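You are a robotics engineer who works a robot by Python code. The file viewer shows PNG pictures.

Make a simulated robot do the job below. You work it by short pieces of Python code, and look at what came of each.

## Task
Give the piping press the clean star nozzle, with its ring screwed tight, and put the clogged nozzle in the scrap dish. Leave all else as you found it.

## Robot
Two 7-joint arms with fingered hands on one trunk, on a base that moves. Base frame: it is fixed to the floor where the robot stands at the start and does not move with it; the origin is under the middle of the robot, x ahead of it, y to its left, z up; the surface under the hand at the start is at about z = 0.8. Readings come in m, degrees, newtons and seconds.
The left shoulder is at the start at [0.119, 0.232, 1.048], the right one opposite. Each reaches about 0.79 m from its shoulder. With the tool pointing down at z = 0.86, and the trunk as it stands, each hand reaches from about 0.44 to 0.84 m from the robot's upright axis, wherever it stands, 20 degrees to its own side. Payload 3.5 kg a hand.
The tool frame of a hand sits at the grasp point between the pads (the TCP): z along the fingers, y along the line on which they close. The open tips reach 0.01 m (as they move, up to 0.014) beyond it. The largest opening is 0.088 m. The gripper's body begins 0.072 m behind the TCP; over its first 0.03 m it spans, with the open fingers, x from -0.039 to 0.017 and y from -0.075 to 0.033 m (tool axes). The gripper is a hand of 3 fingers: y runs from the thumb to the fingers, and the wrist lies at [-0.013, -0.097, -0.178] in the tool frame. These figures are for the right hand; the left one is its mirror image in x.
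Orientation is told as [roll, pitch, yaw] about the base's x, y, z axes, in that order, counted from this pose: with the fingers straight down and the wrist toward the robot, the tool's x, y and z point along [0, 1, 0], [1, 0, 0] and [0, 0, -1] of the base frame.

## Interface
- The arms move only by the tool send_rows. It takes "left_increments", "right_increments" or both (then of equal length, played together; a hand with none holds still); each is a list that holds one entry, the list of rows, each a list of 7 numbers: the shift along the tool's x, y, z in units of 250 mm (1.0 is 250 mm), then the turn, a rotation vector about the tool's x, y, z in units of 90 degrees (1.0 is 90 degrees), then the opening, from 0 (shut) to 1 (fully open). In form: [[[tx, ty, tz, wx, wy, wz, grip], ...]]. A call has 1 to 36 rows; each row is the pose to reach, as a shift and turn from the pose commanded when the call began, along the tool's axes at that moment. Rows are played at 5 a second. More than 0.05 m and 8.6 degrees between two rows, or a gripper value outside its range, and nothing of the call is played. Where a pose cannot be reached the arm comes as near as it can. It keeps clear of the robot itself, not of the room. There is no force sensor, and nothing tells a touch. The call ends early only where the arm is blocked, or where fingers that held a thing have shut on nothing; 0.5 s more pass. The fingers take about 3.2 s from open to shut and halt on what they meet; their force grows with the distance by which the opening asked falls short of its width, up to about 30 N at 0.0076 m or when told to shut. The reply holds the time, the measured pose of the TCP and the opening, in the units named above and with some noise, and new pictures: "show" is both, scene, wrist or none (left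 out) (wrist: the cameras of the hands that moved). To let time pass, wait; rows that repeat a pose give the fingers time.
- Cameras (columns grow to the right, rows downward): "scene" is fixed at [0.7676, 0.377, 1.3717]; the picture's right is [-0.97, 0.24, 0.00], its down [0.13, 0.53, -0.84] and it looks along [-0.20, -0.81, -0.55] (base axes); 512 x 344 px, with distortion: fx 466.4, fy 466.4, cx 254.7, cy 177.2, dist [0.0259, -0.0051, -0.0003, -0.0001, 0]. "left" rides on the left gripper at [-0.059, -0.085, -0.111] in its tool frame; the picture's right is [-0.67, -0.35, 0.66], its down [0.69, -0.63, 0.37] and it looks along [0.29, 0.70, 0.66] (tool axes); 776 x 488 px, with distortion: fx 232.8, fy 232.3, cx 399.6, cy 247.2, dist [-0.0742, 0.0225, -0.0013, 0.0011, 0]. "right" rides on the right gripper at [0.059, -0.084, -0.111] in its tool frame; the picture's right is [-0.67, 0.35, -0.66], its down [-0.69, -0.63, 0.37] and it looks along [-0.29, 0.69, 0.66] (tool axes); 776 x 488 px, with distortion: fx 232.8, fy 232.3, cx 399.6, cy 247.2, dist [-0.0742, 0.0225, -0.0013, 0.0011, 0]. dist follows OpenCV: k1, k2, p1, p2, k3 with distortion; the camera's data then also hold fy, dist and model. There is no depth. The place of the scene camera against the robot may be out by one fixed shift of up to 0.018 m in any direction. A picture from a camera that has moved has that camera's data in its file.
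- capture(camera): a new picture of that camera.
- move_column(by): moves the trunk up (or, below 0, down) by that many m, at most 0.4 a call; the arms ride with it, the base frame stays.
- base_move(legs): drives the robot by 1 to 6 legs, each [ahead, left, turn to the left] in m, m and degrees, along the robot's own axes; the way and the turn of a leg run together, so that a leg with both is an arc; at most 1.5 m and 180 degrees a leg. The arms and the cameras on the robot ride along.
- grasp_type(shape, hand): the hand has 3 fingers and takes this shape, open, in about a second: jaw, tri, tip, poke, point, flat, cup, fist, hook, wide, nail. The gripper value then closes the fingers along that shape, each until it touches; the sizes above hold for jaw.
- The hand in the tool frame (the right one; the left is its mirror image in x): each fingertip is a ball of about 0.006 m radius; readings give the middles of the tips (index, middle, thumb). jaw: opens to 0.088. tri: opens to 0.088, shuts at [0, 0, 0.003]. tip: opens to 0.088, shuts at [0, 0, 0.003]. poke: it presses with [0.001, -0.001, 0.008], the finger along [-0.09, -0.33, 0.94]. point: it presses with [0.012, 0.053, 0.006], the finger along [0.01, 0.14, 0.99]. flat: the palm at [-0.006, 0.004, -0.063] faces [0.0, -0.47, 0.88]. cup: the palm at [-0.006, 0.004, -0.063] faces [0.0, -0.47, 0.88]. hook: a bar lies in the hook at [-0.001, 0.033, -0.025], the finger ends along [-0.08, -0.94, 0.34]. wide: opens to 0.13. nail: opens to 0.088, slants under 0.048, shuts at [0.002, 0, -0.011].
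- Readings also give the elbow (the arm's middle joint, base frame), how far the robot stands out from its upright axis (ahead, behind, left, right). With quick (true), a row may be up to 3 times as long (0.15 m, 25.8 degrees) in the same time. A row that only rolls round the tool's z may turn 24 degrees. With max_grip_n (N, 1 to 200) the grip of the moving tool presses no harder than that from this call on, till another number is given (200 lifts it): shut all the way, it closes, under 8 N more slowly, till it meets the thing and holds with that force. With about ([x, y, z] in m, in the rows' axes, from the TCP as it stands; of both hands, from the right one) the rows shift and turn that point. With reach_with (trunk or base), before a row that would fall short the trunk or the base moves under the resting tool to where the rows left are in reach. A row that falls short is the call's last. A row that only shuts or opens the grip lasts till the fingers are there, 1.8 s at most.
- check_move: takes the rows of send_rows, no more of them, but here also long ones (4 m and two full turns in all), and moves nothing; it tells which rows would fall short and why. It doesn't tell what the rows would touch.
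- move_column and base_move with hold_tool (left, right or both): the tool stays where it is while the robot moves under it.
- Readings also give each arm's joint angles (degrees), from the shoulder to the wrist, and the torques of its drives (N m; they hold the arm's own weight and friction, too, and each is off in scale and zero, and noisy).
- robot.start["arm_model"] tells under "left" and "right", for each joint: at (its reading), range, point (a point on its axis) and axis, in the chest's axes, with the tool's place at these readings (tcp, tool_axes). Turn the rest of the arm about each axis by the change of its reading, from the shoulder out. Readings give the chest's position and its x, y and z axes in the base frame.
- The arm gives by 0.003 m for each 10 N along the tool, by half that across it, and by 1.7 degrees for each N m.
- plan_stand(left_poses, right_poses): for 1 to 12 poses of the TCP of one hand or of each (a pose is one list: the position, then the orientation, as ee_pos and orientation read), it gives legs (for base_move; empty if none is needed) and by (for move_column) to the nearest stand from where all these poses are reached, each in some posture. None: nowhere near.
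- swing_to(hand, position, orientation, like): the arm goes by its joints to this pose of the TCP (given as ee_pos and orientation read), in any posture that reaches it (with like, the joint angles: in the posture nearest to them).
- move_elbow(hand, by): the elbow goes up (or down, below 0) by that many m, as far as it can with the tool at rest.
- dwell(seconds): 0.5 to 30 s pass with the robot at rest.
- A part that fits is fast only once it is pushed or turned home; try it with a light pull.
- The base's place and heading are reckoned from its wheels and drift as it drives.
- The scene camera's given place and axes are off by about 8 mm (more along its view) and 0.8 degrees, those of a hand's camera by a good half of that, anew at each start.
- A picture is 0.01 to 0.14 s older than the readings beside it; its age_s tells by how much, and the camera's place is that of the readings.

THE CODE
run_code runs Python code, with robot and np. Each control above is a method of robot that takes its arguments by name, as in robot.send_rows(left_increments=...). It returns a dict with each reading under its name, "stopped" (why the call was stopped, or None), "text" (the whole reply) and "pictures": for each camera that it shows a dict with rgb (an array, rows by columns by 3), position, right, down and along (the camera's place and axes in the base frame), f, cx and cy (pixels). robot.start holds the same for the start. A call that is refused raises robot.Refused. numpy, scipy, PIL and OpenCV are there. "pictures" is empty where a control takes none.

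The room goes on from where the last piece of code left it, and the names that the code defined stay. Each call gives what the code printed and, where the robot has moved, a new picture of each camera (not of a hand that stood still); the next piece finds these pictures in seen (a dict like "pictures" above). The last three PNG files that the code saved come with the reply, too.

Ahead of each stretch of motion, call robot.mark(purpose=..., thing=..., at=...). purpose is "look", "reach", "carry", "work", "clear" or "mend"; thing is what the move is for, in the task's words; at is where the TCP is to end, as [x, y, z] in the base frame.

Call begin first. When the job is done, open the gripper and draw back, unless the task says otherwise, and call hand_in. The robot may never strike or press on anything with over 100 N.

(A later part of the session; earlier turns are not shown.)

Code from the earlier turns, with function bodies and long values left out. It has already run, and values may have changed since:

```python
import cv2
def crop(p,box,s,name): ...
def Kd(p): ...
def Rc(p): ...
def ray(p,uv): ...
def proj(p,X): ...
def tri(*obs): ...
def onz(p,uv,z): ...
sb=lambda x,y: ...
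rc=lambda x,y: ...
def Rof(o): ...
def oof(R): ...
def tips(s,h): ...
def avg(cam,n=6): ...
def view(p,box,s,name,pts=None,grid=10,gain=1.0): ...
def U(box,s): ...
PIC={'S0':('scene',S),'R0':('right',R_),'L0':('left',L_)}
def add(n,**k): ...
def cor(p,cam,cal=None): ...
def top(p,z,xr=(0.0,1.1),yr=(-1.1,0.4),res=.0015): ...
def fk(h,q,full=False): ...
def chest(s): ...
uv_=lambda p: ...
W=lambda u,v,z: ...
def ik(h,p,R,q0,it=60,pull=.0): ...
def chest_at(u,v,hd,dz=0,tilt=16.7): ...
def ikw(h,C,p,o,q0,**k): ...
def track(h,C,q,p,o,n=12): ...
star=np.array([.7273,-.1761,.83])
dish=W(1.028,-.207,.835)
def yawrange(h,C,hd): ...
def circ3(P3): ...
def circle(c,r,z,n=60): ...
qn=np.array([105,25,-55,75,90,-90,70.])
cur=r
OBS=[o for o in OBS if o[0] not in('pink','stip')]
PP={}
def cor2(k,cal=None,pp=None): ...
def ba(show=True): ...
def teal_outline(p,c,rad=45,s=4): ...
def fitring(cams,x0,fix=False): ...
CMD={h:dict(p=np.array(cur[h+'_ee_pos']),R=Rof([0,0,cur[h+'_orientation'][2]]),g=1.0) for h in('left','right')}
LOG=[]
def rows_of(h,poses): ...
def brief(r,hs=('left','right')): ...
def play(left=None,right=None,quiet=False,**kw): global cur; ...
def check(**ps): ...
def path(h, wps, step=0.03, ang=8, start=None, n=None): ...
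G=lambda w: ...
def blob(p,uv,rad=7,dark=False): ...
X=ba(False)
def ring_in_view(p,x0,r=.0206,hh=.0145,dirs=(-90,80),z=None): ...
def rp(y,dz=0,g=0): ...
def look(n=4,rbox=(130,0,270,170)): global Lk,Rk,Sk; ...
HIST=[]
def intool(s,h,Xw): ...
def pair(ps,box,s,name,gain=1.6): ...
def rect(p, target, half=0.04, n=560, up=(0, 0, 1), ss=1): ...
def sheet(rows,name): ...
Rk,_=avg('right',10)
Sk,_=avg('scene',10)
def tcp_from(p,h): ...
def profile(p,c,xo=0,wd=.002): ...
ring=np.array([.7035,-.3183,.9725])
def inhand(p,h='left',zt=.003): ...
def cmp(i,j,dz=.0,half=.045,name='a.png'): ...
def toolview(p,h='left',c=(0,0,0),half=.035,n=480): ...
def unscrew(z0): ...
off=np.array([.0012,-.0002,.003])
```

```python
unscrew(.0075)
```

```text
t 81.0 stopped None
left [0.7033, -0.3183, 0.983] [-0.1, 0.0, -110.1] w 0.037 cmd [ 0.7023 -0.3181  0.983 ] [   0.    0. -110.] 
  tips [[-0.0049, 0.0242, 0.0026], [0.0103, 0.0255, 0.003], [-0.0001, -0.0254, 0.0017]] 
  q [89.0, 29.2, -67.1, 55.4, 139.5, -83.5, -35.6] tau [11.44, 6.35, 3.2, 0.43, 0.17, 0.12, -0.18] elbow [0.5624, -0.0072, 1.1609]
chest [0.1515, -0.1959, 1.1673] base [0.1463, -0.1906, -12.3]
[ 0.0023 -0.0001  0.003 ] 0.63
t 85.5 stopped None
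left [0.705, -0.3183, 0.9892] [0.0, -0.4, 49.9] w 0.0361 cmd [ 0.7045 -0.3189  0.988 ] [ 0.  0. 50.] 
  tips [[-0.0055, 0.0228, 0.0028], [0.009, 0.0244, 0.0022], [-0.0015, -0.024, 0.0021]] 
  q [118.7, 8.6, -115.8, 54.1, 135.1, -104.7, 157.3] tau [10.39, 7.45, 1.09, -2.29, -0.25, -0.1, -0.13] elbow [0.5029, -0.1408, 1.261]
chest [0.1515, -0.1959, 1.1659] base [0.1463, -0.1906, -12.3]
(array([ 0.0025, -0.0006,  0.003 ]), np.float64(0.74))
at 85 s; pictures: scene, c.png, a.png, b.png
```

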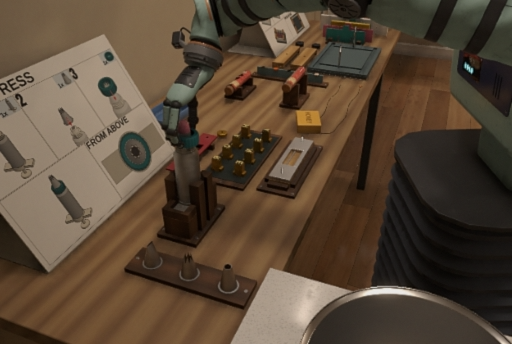

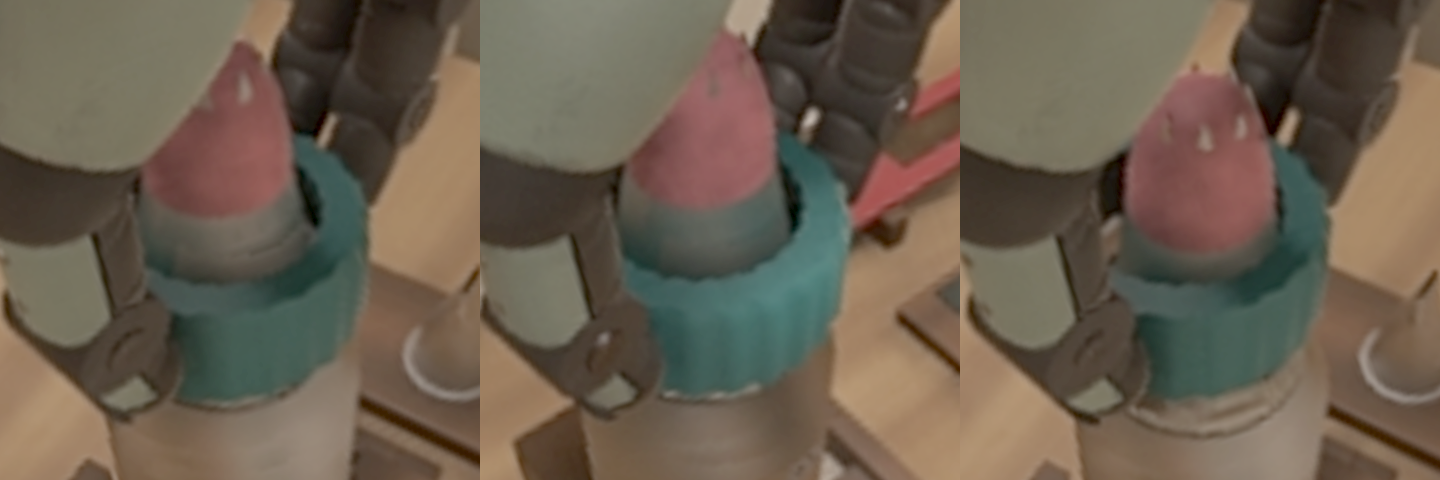

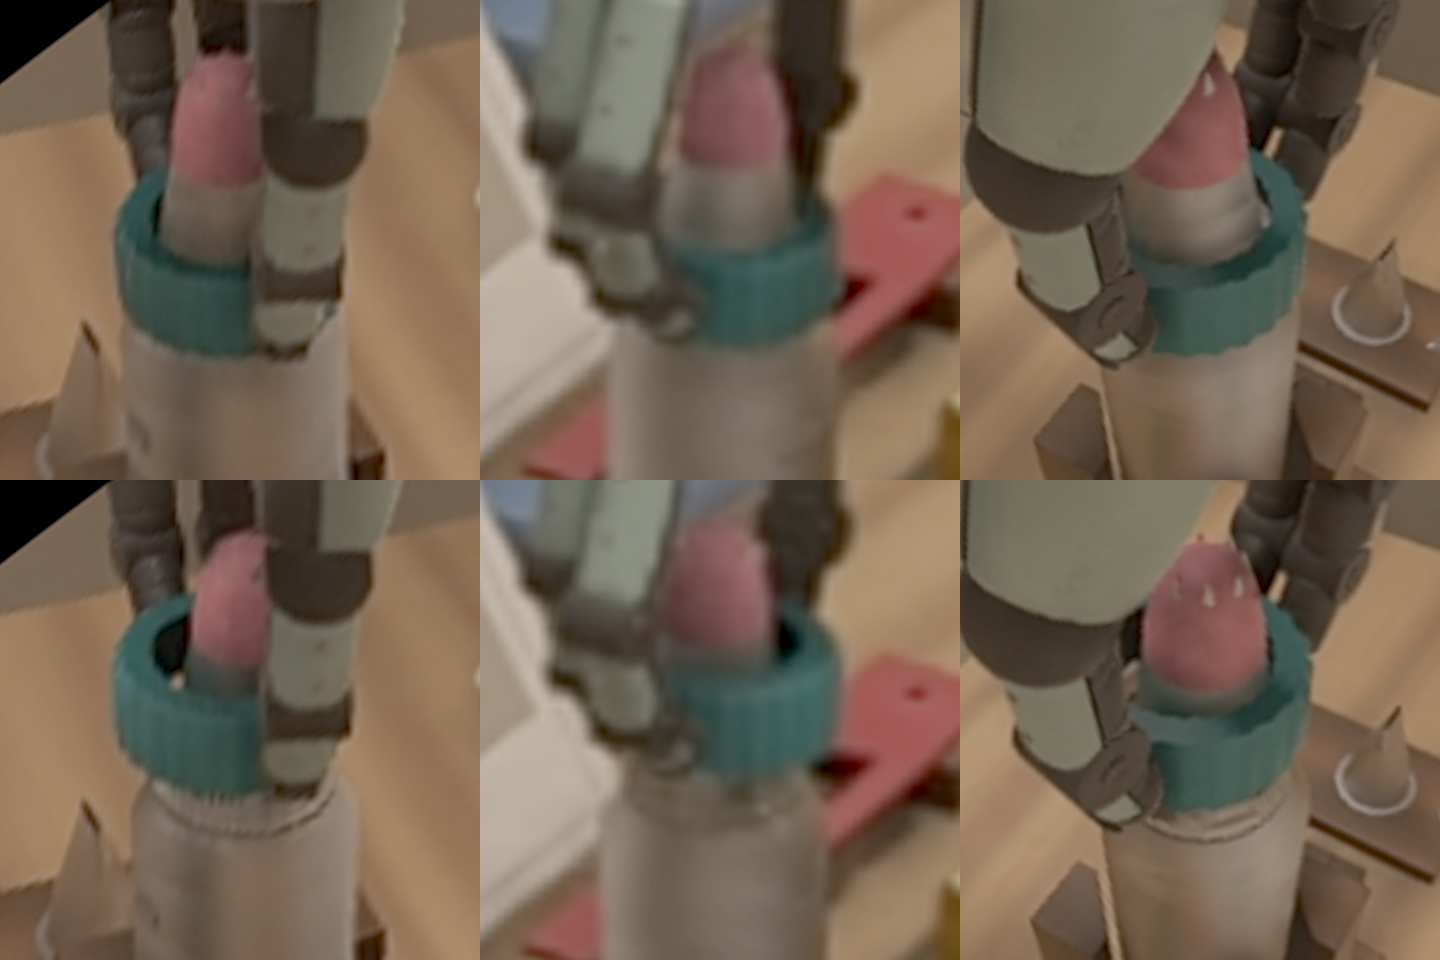

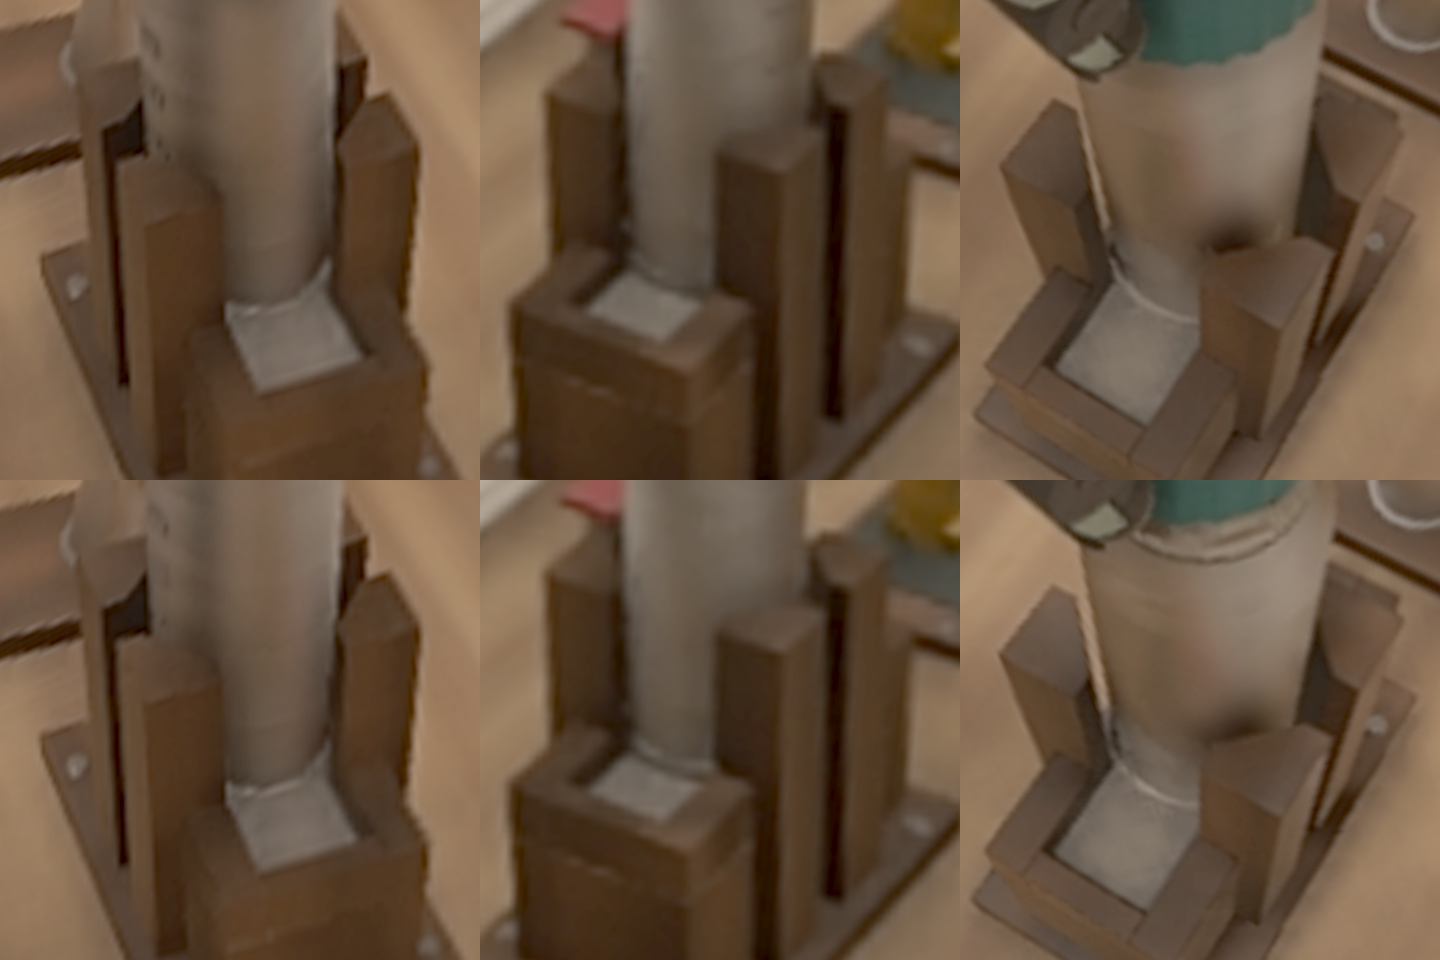

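```python
pL=CMD['left']['p'].copy();print(pL)
park=np.array([.62,-.02,1.075])
up=[(pL+[.001,-.0005,d],Rof([0,0,50]),0) for d in(.004,.012,.024,.038,.052)]
lp=path('left',[(pL+[0,.01,.07],[0,0,42],0),(park,[0,0,-50],0)],start=(up[-1][0],[0,0,50],0),step=.03)
print(len(lp));check(left=up+lp)
C=chest(cur);q=np.array(cur['left_joint angles'])
for p,R,g in up+lp:
    q,e=ikw('left',C,p,oof(R),q,pull=.1);print(p.round(3),oof(R).round()[2],q.round(),round(e,4),(C[0]+C[1]@fk('left',q)[2][3]).round(2))
print([ (l['right_ee_pos'],l['right_orientation']) for l in LOG[-3:]],np.mean([l['right_ee_pos'] for l in LOG],0),np.mean([l['right_orientation'] for l in LOG],0))
CMD['right']['p']=np.mean([l['right_ee_pos'] for l in LOG],0)
rpth=path('right',[([.69,-.33,1.07],[0,0,5],G(.05)),([.7035,-.3183,1.03],[0,0,5],G(.045))])
check(right=rpth)
```

```text
[ 0.70454781 -0.31891814  0.988     ]
13
every row is in reach
left fingertips at the last pose, as now bent (base frame): [[0.631, -0.04, 1.073], [0.643, -0.033, 1.073], [0.604, -0.001, 1.074]]
[ 0.706 -0.319  0.992] 50.0 [ 117.    8. -113.   52.  134. -107.  157.] 0.0 [ 0.5  -0.14  1.25]
[ 0.706 -0.319  1.   ] 50.0 [ 117.    9. -111.   52.  133. -109.  158.] 0.0 [ 0.51 -0.14  1.25]
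[ 0.706 -0.319  1.012] 50.0 [ 118.   10. -109.   52.  133. -111.  158.] 0.0 [ 0.51 -0.14  1.26]
[ 0.706 -0.319  1.026] 50.0 [ 118.   11. -108.   52.  134. -113.  158.] 0.0 [ 0.5  -0.14  1.26]
[ 0.706 -0.319  1.04 ] 50.0 [ 119.   11. -107.   51.  135. -115.  158.] 0.0 [ 0.5  -0.13  1.27]
[ 0.705 -0.309  1.058] 42.0 [ 121.   17. -105.   61.  130. -111.  153.] 0.0 [ 0.51 -0.11  1.29]
[ 0.703 -0.296  1.061] 35.0 [ 122.   24. -104.   71.  124. -106.  149.] 0.0 [ 0.52 -0.08  1.3 ]
[ 0.7   -0.281  1.064] 27.0 [ 121.   30. -102.   80.  118. -103.  144.] 0.0 [ 0.52 -0.05  1.31]
[ 0.696 -0.264  1.066] 19.0 [120.  36. -99.  88. 112. -99. 138.] 0.0 [ 0.53 -0.01  1.31]
[ 0.692 -0.245  1.068] 12.0 [118.  43. -97.  96. 106. -96. 132.] 0.0 [0.53 0.02 1.31]
[ 0.686 -0.224  1.07 ] 4.0 [115.  49. -93. 103. 102. -93. 125.] 0.0 [0.53 0.06 1.3 ]
[ 0.679 -0.201  1.072] -4.0 [112.  56. -90. 109.  98. -90. 116.] 0.0 [0.53 0.1  1.3 ]
[ 0.672 -0.177  1.073] -12.0 [108.  63. -87. 114.  96. -85. 105.] 0.0 [0.52 0.13 1.29]
[ 0.663 -0.15   1.074] -19.0 [104.  71. -83. 119.  95. -80.  93.] 0.0 [0.5  0.17 1.28]
[ 0.654 -0.121  1.074] -27.0 [100.  78. -80. 122.  96. -74.  79.] 0.0 [0.48 0.21 1.27]
[ 0.644 -0.089  1.075] -35.0 [ 96.  86. -77. 125.  99. -67.  63.] 0.0 [0.45 0.24 1.27]
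[ 0.632 -0.056  1.075] -42.0 [ 93.  94. -75. 126. 107. -61.  44.] 0.0 [0.42 0.26 1.26]
[ 0.62  -0.02   1.075] -50.0 [ 89. 102. -74. 125. 118. -57.  23.] 0.0 [0.38 0.28 1.27]
[([0.4843, -0.594, 1.131], [-0.1, 0.0, -12.2]), ([0.484, -0.5943, 1.131], [-0.1, 0.0, -12.2]), ([0.4841, -0.5943, 1.131], [-0.1, 0.0, -12.2])] [ 0.48426471 -0.59404118  1.13082941] [-9.41176471e-02  5.88235294e-03 -1.22000000e+01]
right hand would fall short: row 6, 7, 8, 9, 10, 11, 12, 13 (row 6: joint 2 at its end (1 is at the shoulder); short by 0.03 m and 2.0 degrees; the last pose is in reach with the trunk moved by -0.15 m; with reach_with the robot looks for a place from which the rows are in reach)
right fingertips at the last pose, as now bent (base frame): [[0.751, -0.308, 1.029], [0.753, -0.322, 1.028], [0.653, -0.321, 1.03]]
at 85 s; pictures: scene
```

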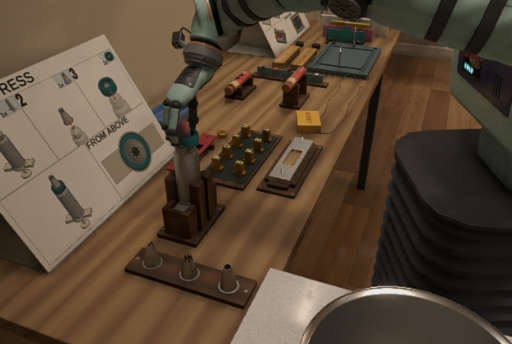

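```python
park=np.array([.62,-.02,1.075])
lp=path('left',[(pL+[0,.006,.07],[0,0,43],0),(park,[0,0,-45],0)],start=(up[-1][0],[0,0,50],0),step=.03)
robot.mark(purpose='carry',thing='ring of the piping press',at=list(park))
r=play(left=up+lp)
look(8);print(inhand(Lk))
sheet([[rect(cor(Rk,'right'),ring+[0,0,.01],.045,n=480),rect(cor(Sk,'scene'),ring+[0,0,.01],.045,n=480),rect(cor(Lk,'left'),ring+[0,0,.01],.045,n=480)]],'a.png')
C=chest(cur)
for nm,p,y in[('above',[.69,-.33,1.09],0),('press',[.7035,-.318,.995],0),('press',[.7035,-.318,.995],20),('dish',dish,-36),('dish',dish,-20),('star',star,0),('star',star,20),('star',star,35)]:
    q,e=ikw('right',C,p,[0,0,y],qn,it=100,pull=.2);print(nm,y,q.round(),round(e,4),(C[0]+C[1]@fk('right',q)[2][3]).round(2))
```

```text
t 89.5 stopped None
left [0.6211, -0.0173, 1.0756] [0.2, -0.2, -45.0] w 0.0364 cmd [ 0.62  -0.02   1.075] [  0.   0. -45.] 
  tips [[-0.0055, 0.0228, 0.0028], [0.009, 0.0244, 0.0022], [-0.0015, -0.024, 0.0021]] 
  q [108.2, 102.8, -94.5, 128.0, 112.0, -54.9, 30.5] tau [5.37, 1.34, 3.63, -1.09, 0.05, 0.21, -0.13] elbow [0.382, 0.2825, 1.2825]
chest [0.1506, -0.1932, 1.168] base [0.1462, -0.1906, -12.3]
(array([ 0.0029, -0.0002,  0.003 ]), np.float64(0.53))
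above 0 [ 95.  40. -62.  91.  93. -98.  89.] 0.0 [ 0.43 -0.57  1.21]
press 0 [ 86.  34. -66.  88.  79. -89.  88.] 0.0 [ 0.43 -0.56  1.16]
press 20 [ 81.  36. -59.  87.  82. -80.  58.] 0.0 [ 0.42 -0.57  1.14]
dish -36 [ 65.  47. -58.  37.  73. -51.  48.] 0.0 [ 0.36 -0.64  1.09]
dish -20 [ 64.  46. -52.  31.  86. -47.  15.] 0.0 [ 0.36 -0.64  1.08]
star 0 [ 81.  -1. -76.  48.  59. -68.  84.] 0.0 [ 0.44 -0.39  1.08]
star 20 [ 78.   3. -72.  50.  62. -57.  55.] 0.0 [ 0.44 -0.42  1.07]
star 35 [ 77.   4. -67.  47.  72. -52.  27.] 0.0 [ 0.44 -0.42  1.06]
at 89 s; pictures: scene, left, b.png, c.png, a.png
```

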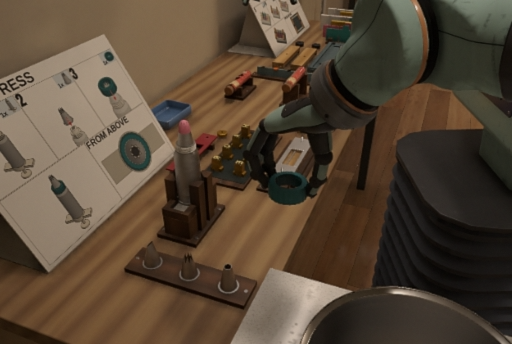

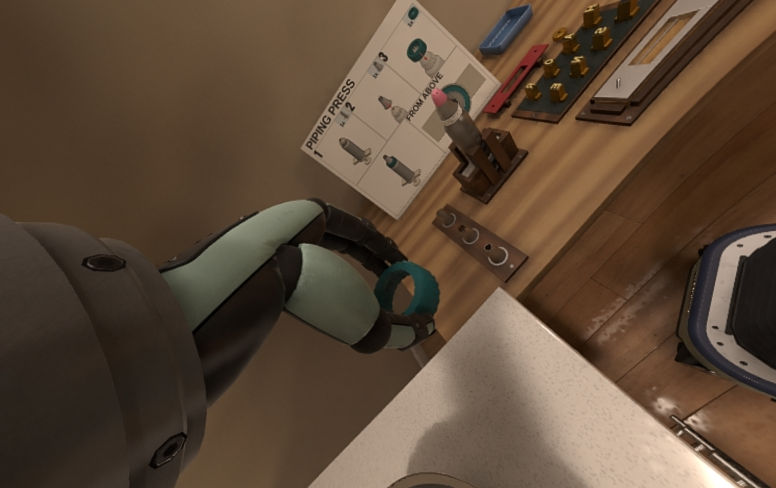

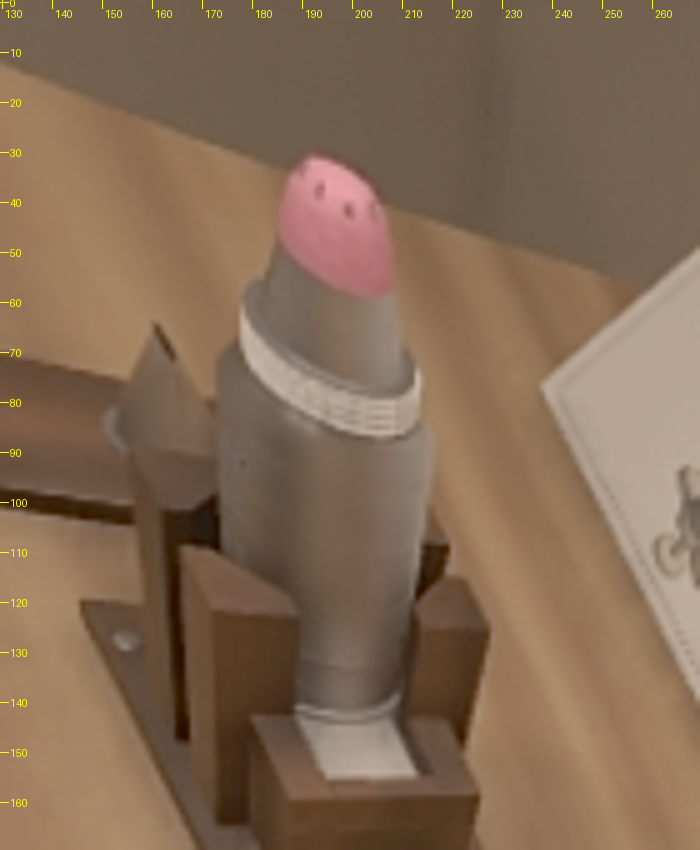

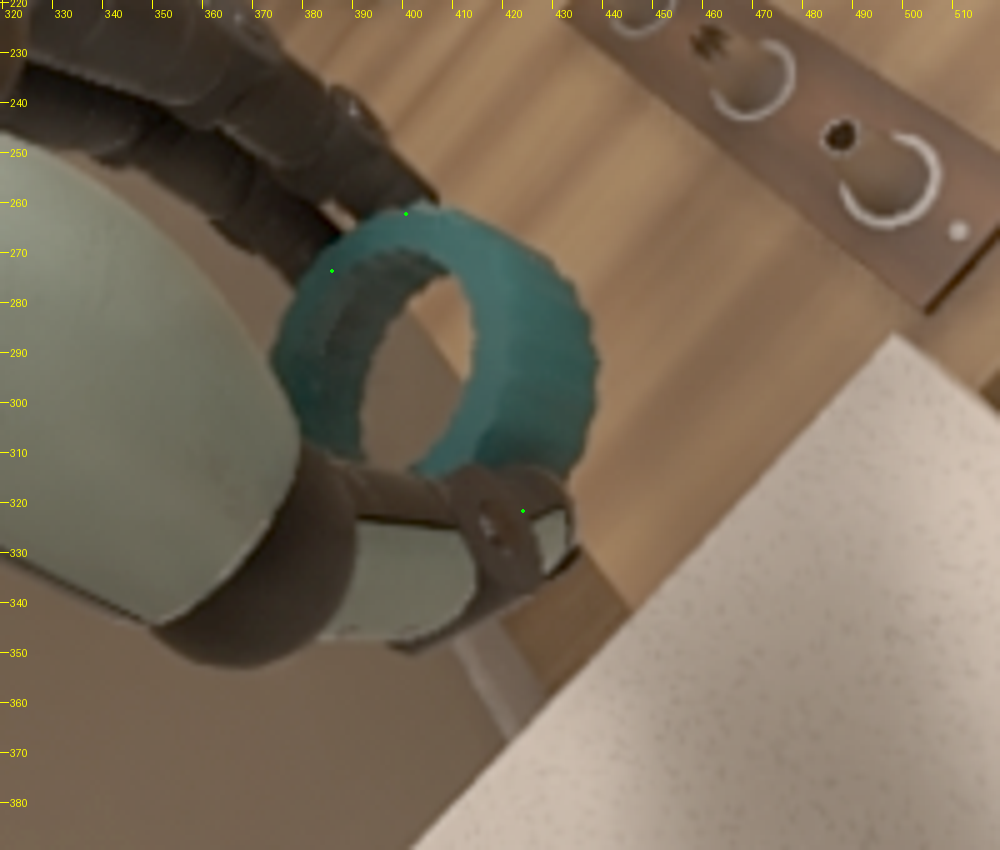

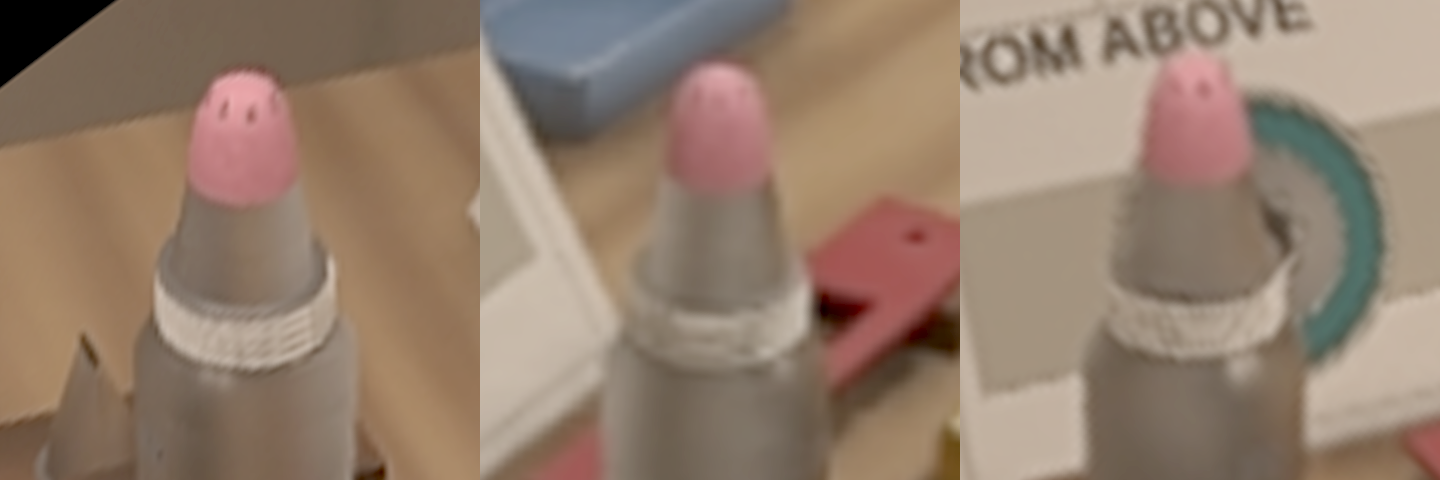

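```python
robot.mark(purpose='reach',thing='clogged nozzle',at=[.7035,-.317,.990])
try:
    r=robot.swing_to(hand='right',position=[.70,-.32,1.075],orientation=[0,0,0],like=[92,40,-64,90,90,-95,88]);cur=r
    CMD['right']=dict(p=np.array([.70,-.32,1.075]),R=Rof([0,0,0]),g=1.0)
    brief(r)
except robot.Refused as e: print(e)
```

```text
t 92.2 stopped None
left [0.6205, -0.0176, 1.0765] [0.1, 0.1, -44.9] w 0.0363 cmd [ 0.62  -0.02   1.075] [  0.   0. -45.] 
  tips [[-0.0055, 0.0228, 0.0028], [0.0091, 0.0245, 0.0041], [0.0001, -0.0261, 0.0029]] 
  q [108.6, 103.0, -94.4, 128.2, 112.4, -55.5, 30.9] tau [5.1, 1.36, 3.59, -0.91, 0.12, 0.34, -0.14] elbow [0.3779, 0.2797, 1.2805]
right [0.7019, -0.3204, 1.0729] [0.1, 0.3, -0.1] w 0.0876 cmd [ 0.7   -0.32   1.075] [0. 0. 0.] 
  tips [[0.0053, 0.0491, 0.0017], [-0.0093, 0.0497, 0.0024], [-0.0004, -0.0499, 0.0007]] 
  q [94.8, 37.4, -63.8, 89.5, 91.0, -96.2, 89.2] tau [14.13, 4.44, 7.03, 0.69, -0.25, 0.12, 0.1] elbow [0.4346, -0.5618, 1.205]
chest [0.1538, -0.193, 1.1661] base [0.1462, -0.1906, -12.3]
at 92 s; pictures: scene, right
```

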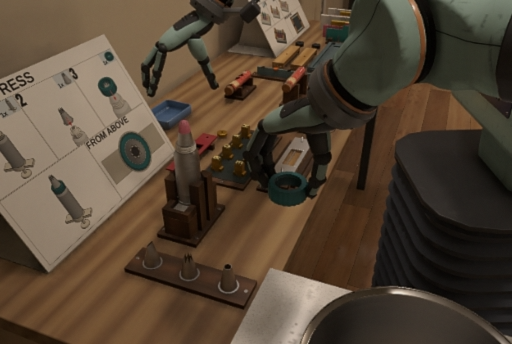

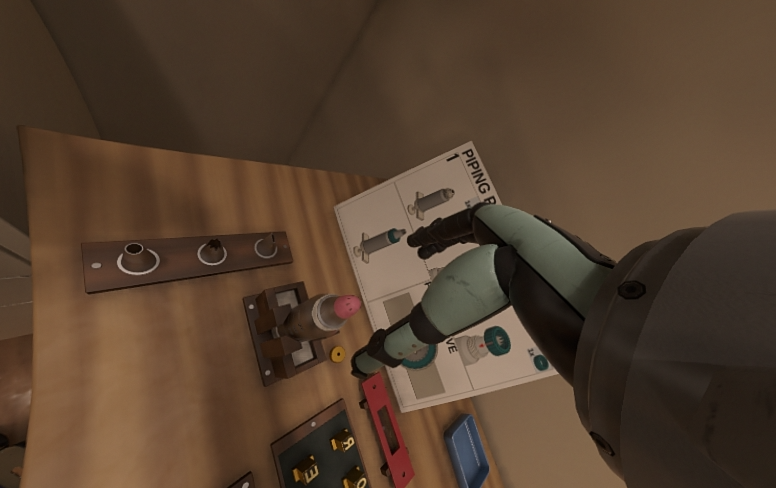

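```python
R3,_=avg('right');L3,_=avg('left');S3,_=avg('scene')
def addpic(name,cam,p,keys=('ss1','ss2','ts1','hs1','hs2','rs1','rs2','nut2','rtip')):
    PIC[name]=(cam,p)
    for k in keys:
        u0=proj(cor2(name),X[k])[0]
        if not(8<u0[0]<768 and 8<u0[1]<480):continue
        u1=blob(p,u0,{'nut2':3,'rtip':9}.get(k,5),dark=k in('nut2','rtip'))
        if u1 is None or not np.all(np.isfinite(u1)):continue
        print(name,k,u0.round(1),(u1-u0).round(1))
        if np.linalg.norm(u1-u0)<3.5:add(k,**{name:u1})
addpic('R3','right',R3);addpic('L3','left',L3,('ss1','ss2','hs1','hs2','rs1','rtip'))
print(tcp_from(R3,'right'))
view(R3,(75,220,385,420),4.5,'a.png',[uv for n,p,uv in OBS if p=='R3'],gain=1.6,grid=20)
view(L3,(400,0,660,290),4,'b.png',[uv for n,p,uv in OBS if p=='L3'],gain=1.6,grid=20)
view(R3,(425,400,510,488),10,'c.png',gain=1.6)
```

```text
R3 ss1 [248. 307.] [ 2.8 -0.6]
R3 ss2 [264.6 373.3] [ 2.6 -1.1]
R3 ts1 [310.6 425.4] [ 2.4 -1.9]
R3 rs1 [ 92.  265.6] [ 3.9 -0.4]
R3 rs2 [282.8 246.4] [ 1.9 -0.4]
R3 nut2 [337.  354.8] [ 1.1 -1. ]
R3 rtip [130.4 248.1] [3.2 0. ]
L3 ss1 [487.7 195. ] [ 0.6 -0.6]
L3 ss2 [519.  156.5] [ 0.3 -0.5]
L3 hs1 [628.8 118.2] [ 0.3 -0.3]
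L3 hs2 [582.5 113.7] [ 0.1 -0.3]
L3 rs1 [511.1 266.1] [-0.3 -0.4]
L3 rtip [487.5 247.2] [ 0.2 -0.6]
(array([ 0.7017, -0.3207,  1.0726]), array([ 0.11,  0.28, -0.16]))
at 92 s; pictures: a.png, b.png, c.png
```

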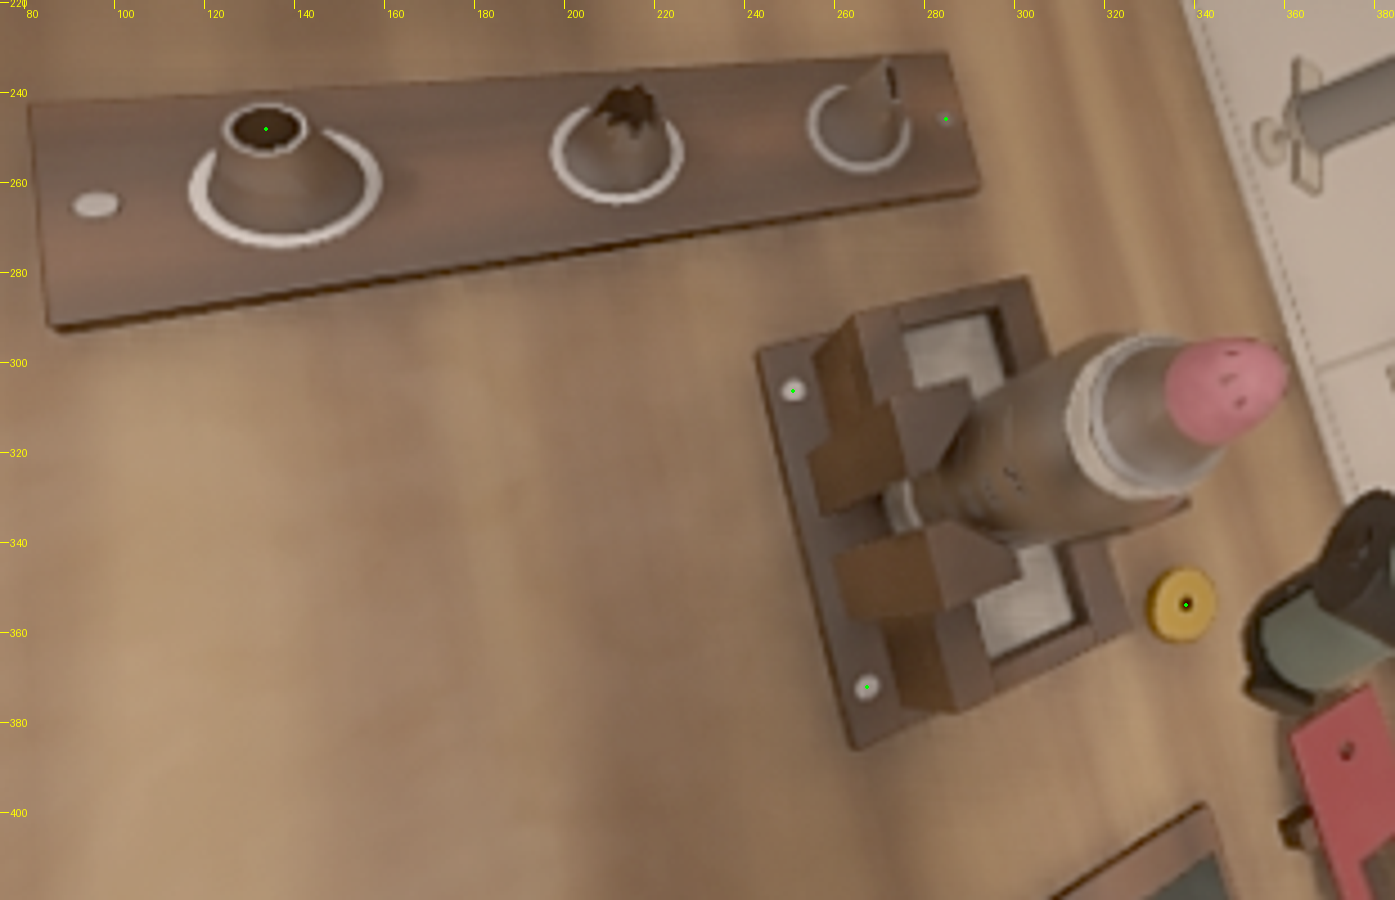

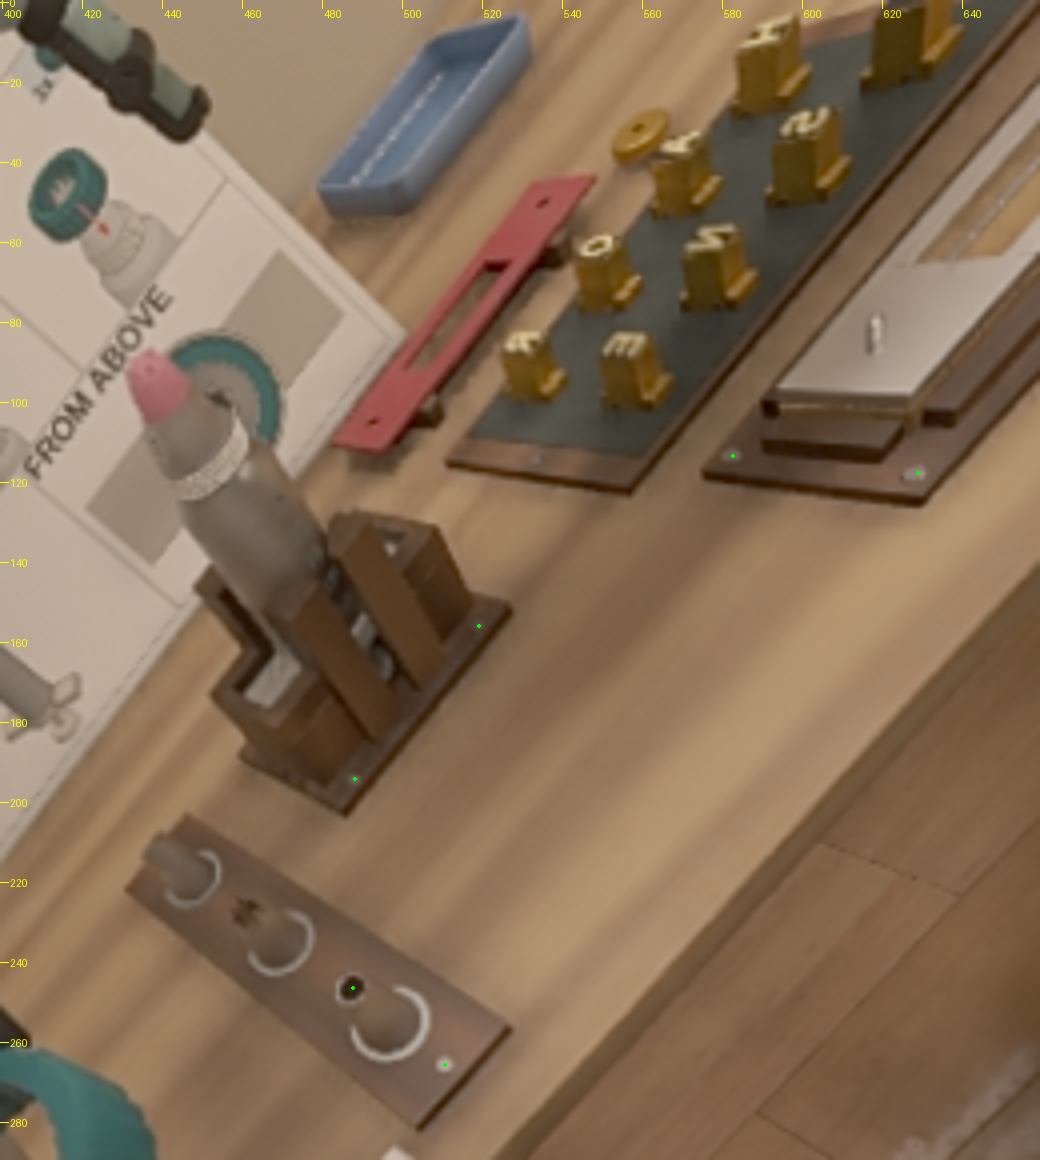

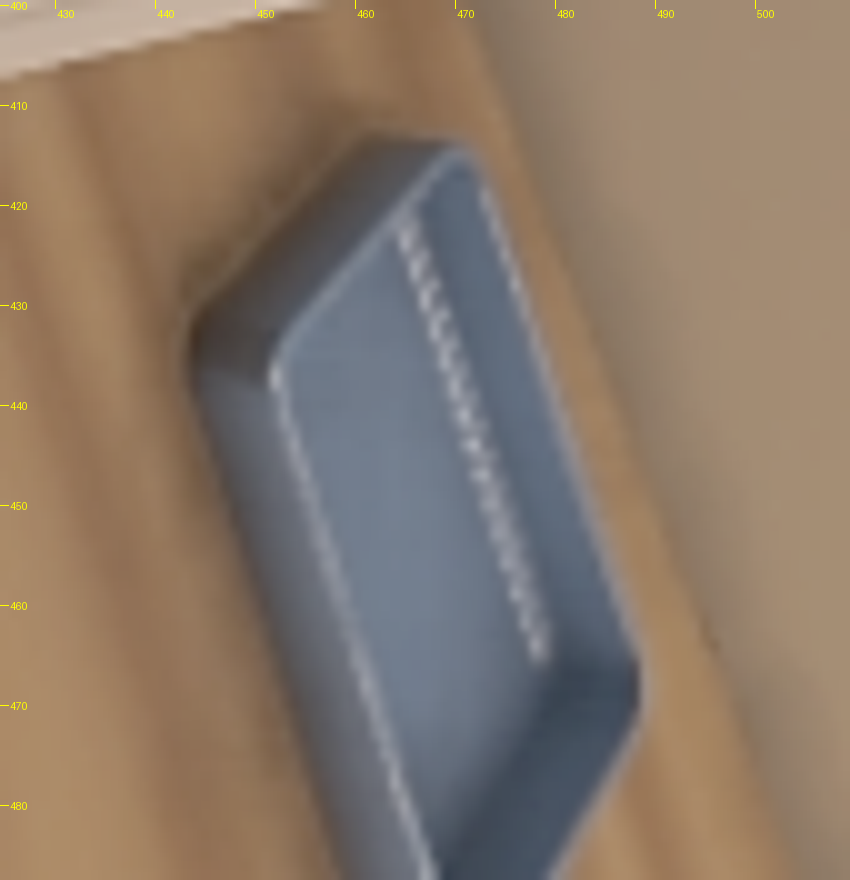

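```python
add('rs1',R3=(95.9,265.2))
X=ba();print({k:v.round(4) for k,v in PP.items()})
from scipy.ndimage import map_coordinates,gaussian_filter
from scipy.optimize import minimize
def ridgefit(cams,x0):
    gs=[gaussian_filter(p['rgb'][...,2].astype(float),.6) for p in cams]
    def f(x):
        s=0
        for p,g in zip(cams,gs):
            d=np.array(p['position'])[:2]-x0[:2];a0=np.arctan2(d[1],d[0]);t=a0+np.radians(np.linspace(-115,115,50))
            uv=proj(p,np.c_[x[0]+x[3]*np.cos(t),x[1]+x[3]*np.sin(t),np.full(50,x[2])]);s-=np.log(map_coordinates(g,uv[:,::-1].T,order=1)).mean()
        return s
    return minimize(f,x0,method='Nelder-Mead',options=dict(initial_simplex=np.array([x0]+[np.array(x0)+.001*e for e in np.eye(4)]),xatol=1e-5)).x.round(4)
stf=ridgefit([cor2(k) for k in('S0','R3','L3','L1','L0')],[.728,-.1755,.811,.015]);print('star',stf)
def pink_outline(p,c,rad=30,s=4):
    u,v=np.round(c).astype(int);x0,y0=max(u-rad,0),max(v-rad,0)
    im=cv2.resize(p['rgb'][y0:v+rad,x0:u+rad].astype(np.float32),None,fx=s,fy=s,interpolation=cv2.INTER_CUBIC)
    m=((im[...,0]+im[...,2]-2*im[...,1])>.36*im.mean(2)).astype(np.uint8)
    n,lab,stt,cen=cv2.connectedComponentsWithStats(m)
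    cand=[i for i in range(1,n) if stt[i,4]>400];i=min(cand,key=lambda i:np.linalg.norm(cen[i]/s+[x0,y0]-c))
    ys,xs=np.nonzero(lab==i);return np.c_[(xs+.5)/s-.5+x0,(ys+.5)/s-.5+y0]
cams=[cor(S3,'scene'),cor2('R3'),cor2('L3')]
pk=tri(*[(p,pink_outline(p,proj(p,[.7035,-.317,1.005])[0]).mean(0)) for p in cams]);print('pink',pk)
print('right only',onz(cor(R3,'right'),pink_outline(R3,(347,305)).mean(0),pk[0][2]))
b=U((400,0),4);c=U((425,400),10)
print('dish',tri((cams[1],c(275,365)),(cams[2],b(400,182)),(cams[0],(167.3,121.7))),tri((cams[1],c(460,145)),(cams[2],b(320,187))),tri((cams[1],c(642,690)),(cams[2],b(437,35)),(cams[0],(166.3,99))))
def nozzle_pts(c): return np.vstack([circle(c,.016,c[2],24),circle(c,.0135,c[2],24),circle(c,.0065,c[2]+.041,12)])
nz=np.r_[pk[0][:2],.975]
view(R3,(290,280,370,345),12,'a.png',proj(cams[1],nozzle_pts(nz)),gain=1.6)
view(S3,(160,110,210,165),14,'b.png',proj(cams[0],nozzle_pts(nz)),gain=1.6)
view(S3,(165,245,245,300),14,'c.png',proj(cams[0],nozzle_pts(stf)),gain=1.6)
```

```text
22.74292543451859 {'scene': array([ 0.0086,  0.0089,  0.0023, -0.0045,  0.0085,  0.005 ]), 'right': array([-0.0029, -0.0015, -0.0075, -0.0014,  0.0006,  0.0009]), 'left': array([ 0.0005, -0.0001,  0.0026, -0.0036,  0.0004, -0.0011])}
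cardbl [ 0.9511 -0.2429  0.8085]
cc [ 0.626  -0.0608  0.9113]
hs1 [ 0.4947 -0.3531  0.8111]
hs2 [ 0.5497 -0.393   0.8112]
nut [ 0.5846 -0.6431  0.815 ]
nut2 [ 0.7225 -0.4127  0.8156]
pin1 [ 0.503  -0.398   0.8475]
pin2 [ 0.4195 -0.5139  0.8467]
rc1 [ 0.6256 -0.1358  0.8103]
rc2 [ 0.658  -0.0918  0.8114]
rs1 [ 0.6475 -0.1176  0.8125]
rs2 [ 0.8082 -0.2349  0.8125]
rtip [ 0.6717 -0.1352  0.8544]
ss1 [ 0.7038 -0.2624  0.8124]
ss2 [ 0.65   -0.3366  0.8124]
ts1 [ 0.6271 -0.4319  0.8118]
{'R0': array([ 0.0003, -0.    , -0.0006,  0.0005,  0.0018,  0.0018]), 'L0': array([-0.0013,  0.0003,  0.0002,  0.0002,  0.0003, -0.0007]), 'R1': array([ 0.0001,  0.0001,  0.0003,  0.0003,  0.0003, -0.0007]), 'L1': array([ 0.0001, -0.0005, -0.    ,  0.0003,  0.0001, -0.0001]), 'L2': array([ 0.0001,  0.0004,  0.0003, -0.0002,  0.0002,  0.0008]), 'R3': array([-0.001 ,  0.0001, -0.0004, -0.001 , -0.0009,  0.0004]), 'L3': array([-0.0002,  0.0003, -0.0001, -0.0007, -0.0005, -0.0007])}
star [ 0.728  -0.1762  0.8143  0.0152]
pink (array([ 0.703 , -0.3172,  1.006 ]), [0.0008, 0.0009, 0.0002])
right only [ 0.7032 -0.3178  1.006 ]
dish (array([ 0.7127, -0.703 ,  0.8292]), [0.0008, 0.0004, 0.0004]) (array([ 0.7701, -0.7461,  0.8332]), [0.0004, 0.0004]) (array([ 0.7008, -0.8407,  0.8298]), [0.0018, 0.0016, 0.0013])
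at 92 s; pictures: a.png, b.png, c.png
```

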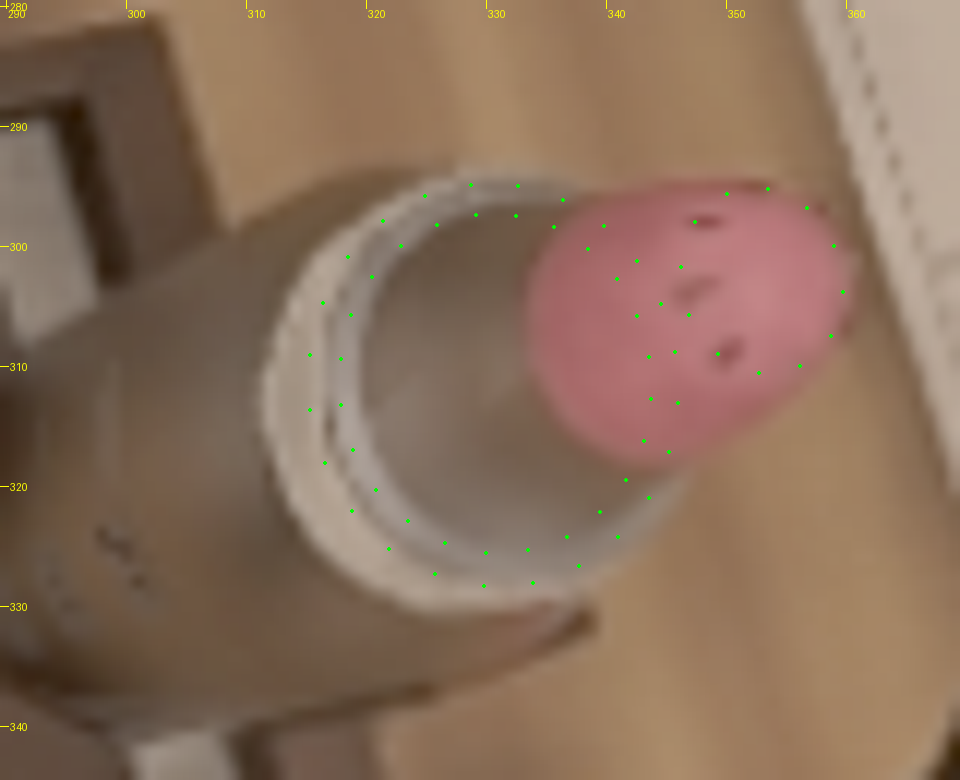

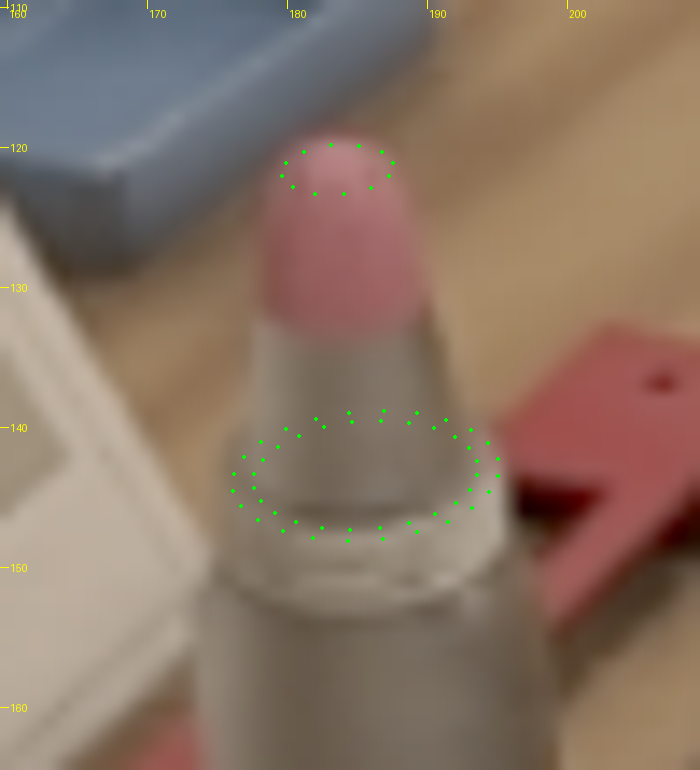

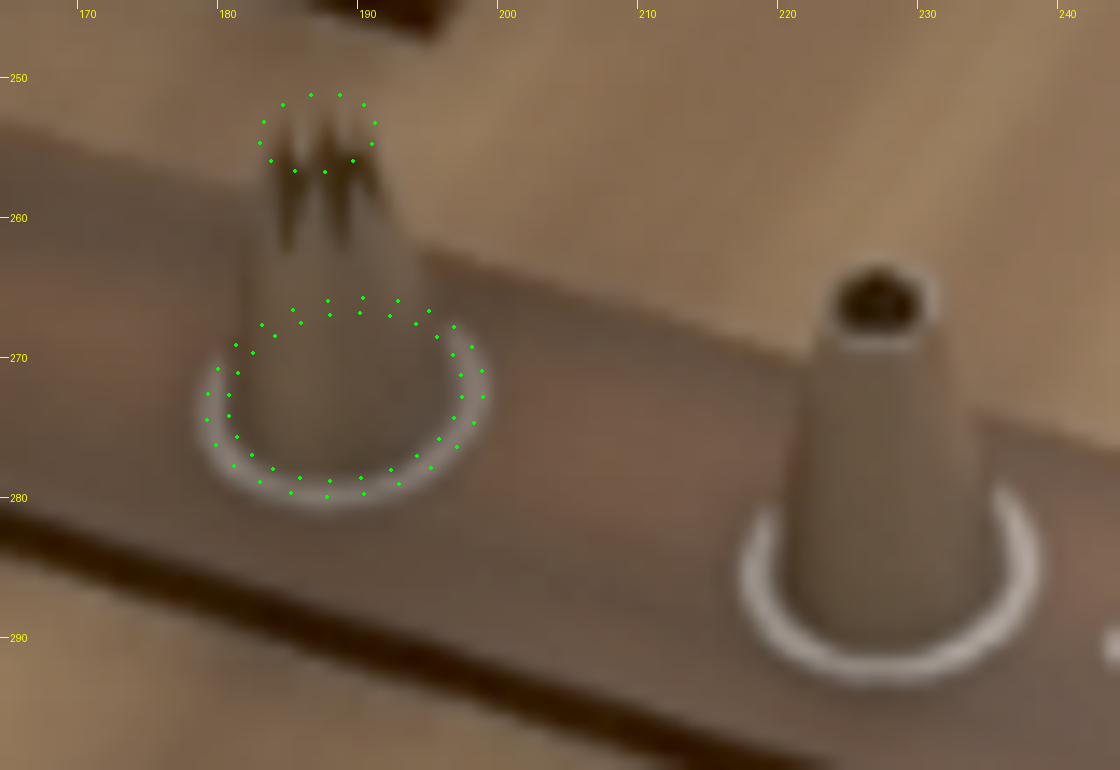

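```python
CMD['right']['p']=np.array([.7012,-.3203,1.0735])
nz=np.array([.7033,-.3176,.977]);star=np.array([.728,-.1762,.814]);dish=np.array([.7068,-.772,.807])
offr=np.array([-.0012,-.0003,.015])  # flange centre in the right tool frame
def npz(c,y,dz=0): return np.array(c)+[0,0,dz]-Rof([0,0,y])@offr
robot.mark(purpose='reach',thing='clogged nozzle',at=list(npz(nz,0)))
r=play(right=path('right',[(npz(nz,0,.035),[0,0,0],G(.056)),(npz(nz,0),[0,0,0],G(.04))],step=.012))
H2=[]
def look2(c,n=5,half=.045):
    global Lk,Sk,Rk
    Lk,_=avg('left',n);Sk,_=avg('scene',n);Rk,_=avg('right',n);H2.append((cur,Sk,Rk,Lk))
    c=np.array(c);Pn=np.vstack([nozzle_pts(c),tips(cur,'right')])
    sheet([[rect(cor(Sk,'scene'),c+[0,0,.015],half,n=480),rect(cor(Lk,'left'),c+[0,0,.015],half,n=480),toolview(Rk,'right',half=half)]],'a.png')
    view(Rk,(330,230,470,370),7,'b.png',proj(cor(Rk,'right'),Pn),gain=1.6)
look2(nz);print(tcp_from(Rk,'right'))
```

```text
t 95.2 stopped None
right [0.7026, -0.3168, 0.9939] [0.2, 0.2, -0.1] w 0.0381 cmd [ 0.7036 -0.3164  0.992 ] [0. 0. 0.] 
  tips [[0.005, 0.0253, 0.0042], [-0.0091, 0.0257, 0.0033], [-0.0002, -0.0259, 0.0037]] 
  q [86.9, 35.0, -67.0, 90.4, 79.8, -89.8, 89.8] tau [14.91, 3.99, 6.72, 0.89, -0.14, 0.05, 0.03] elbow [0.4338, -0.5619, 1.1562]
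chest [0.1537, -0.1928, 1.1661] base [0.1463, -0.1906, -12.3]
(array([ 0.7012, -0.3169,  0.9926]), array([ 0.29,  0.31, -0.11]))
at 95 s; pictures: scene, right, a.png, b.png
```

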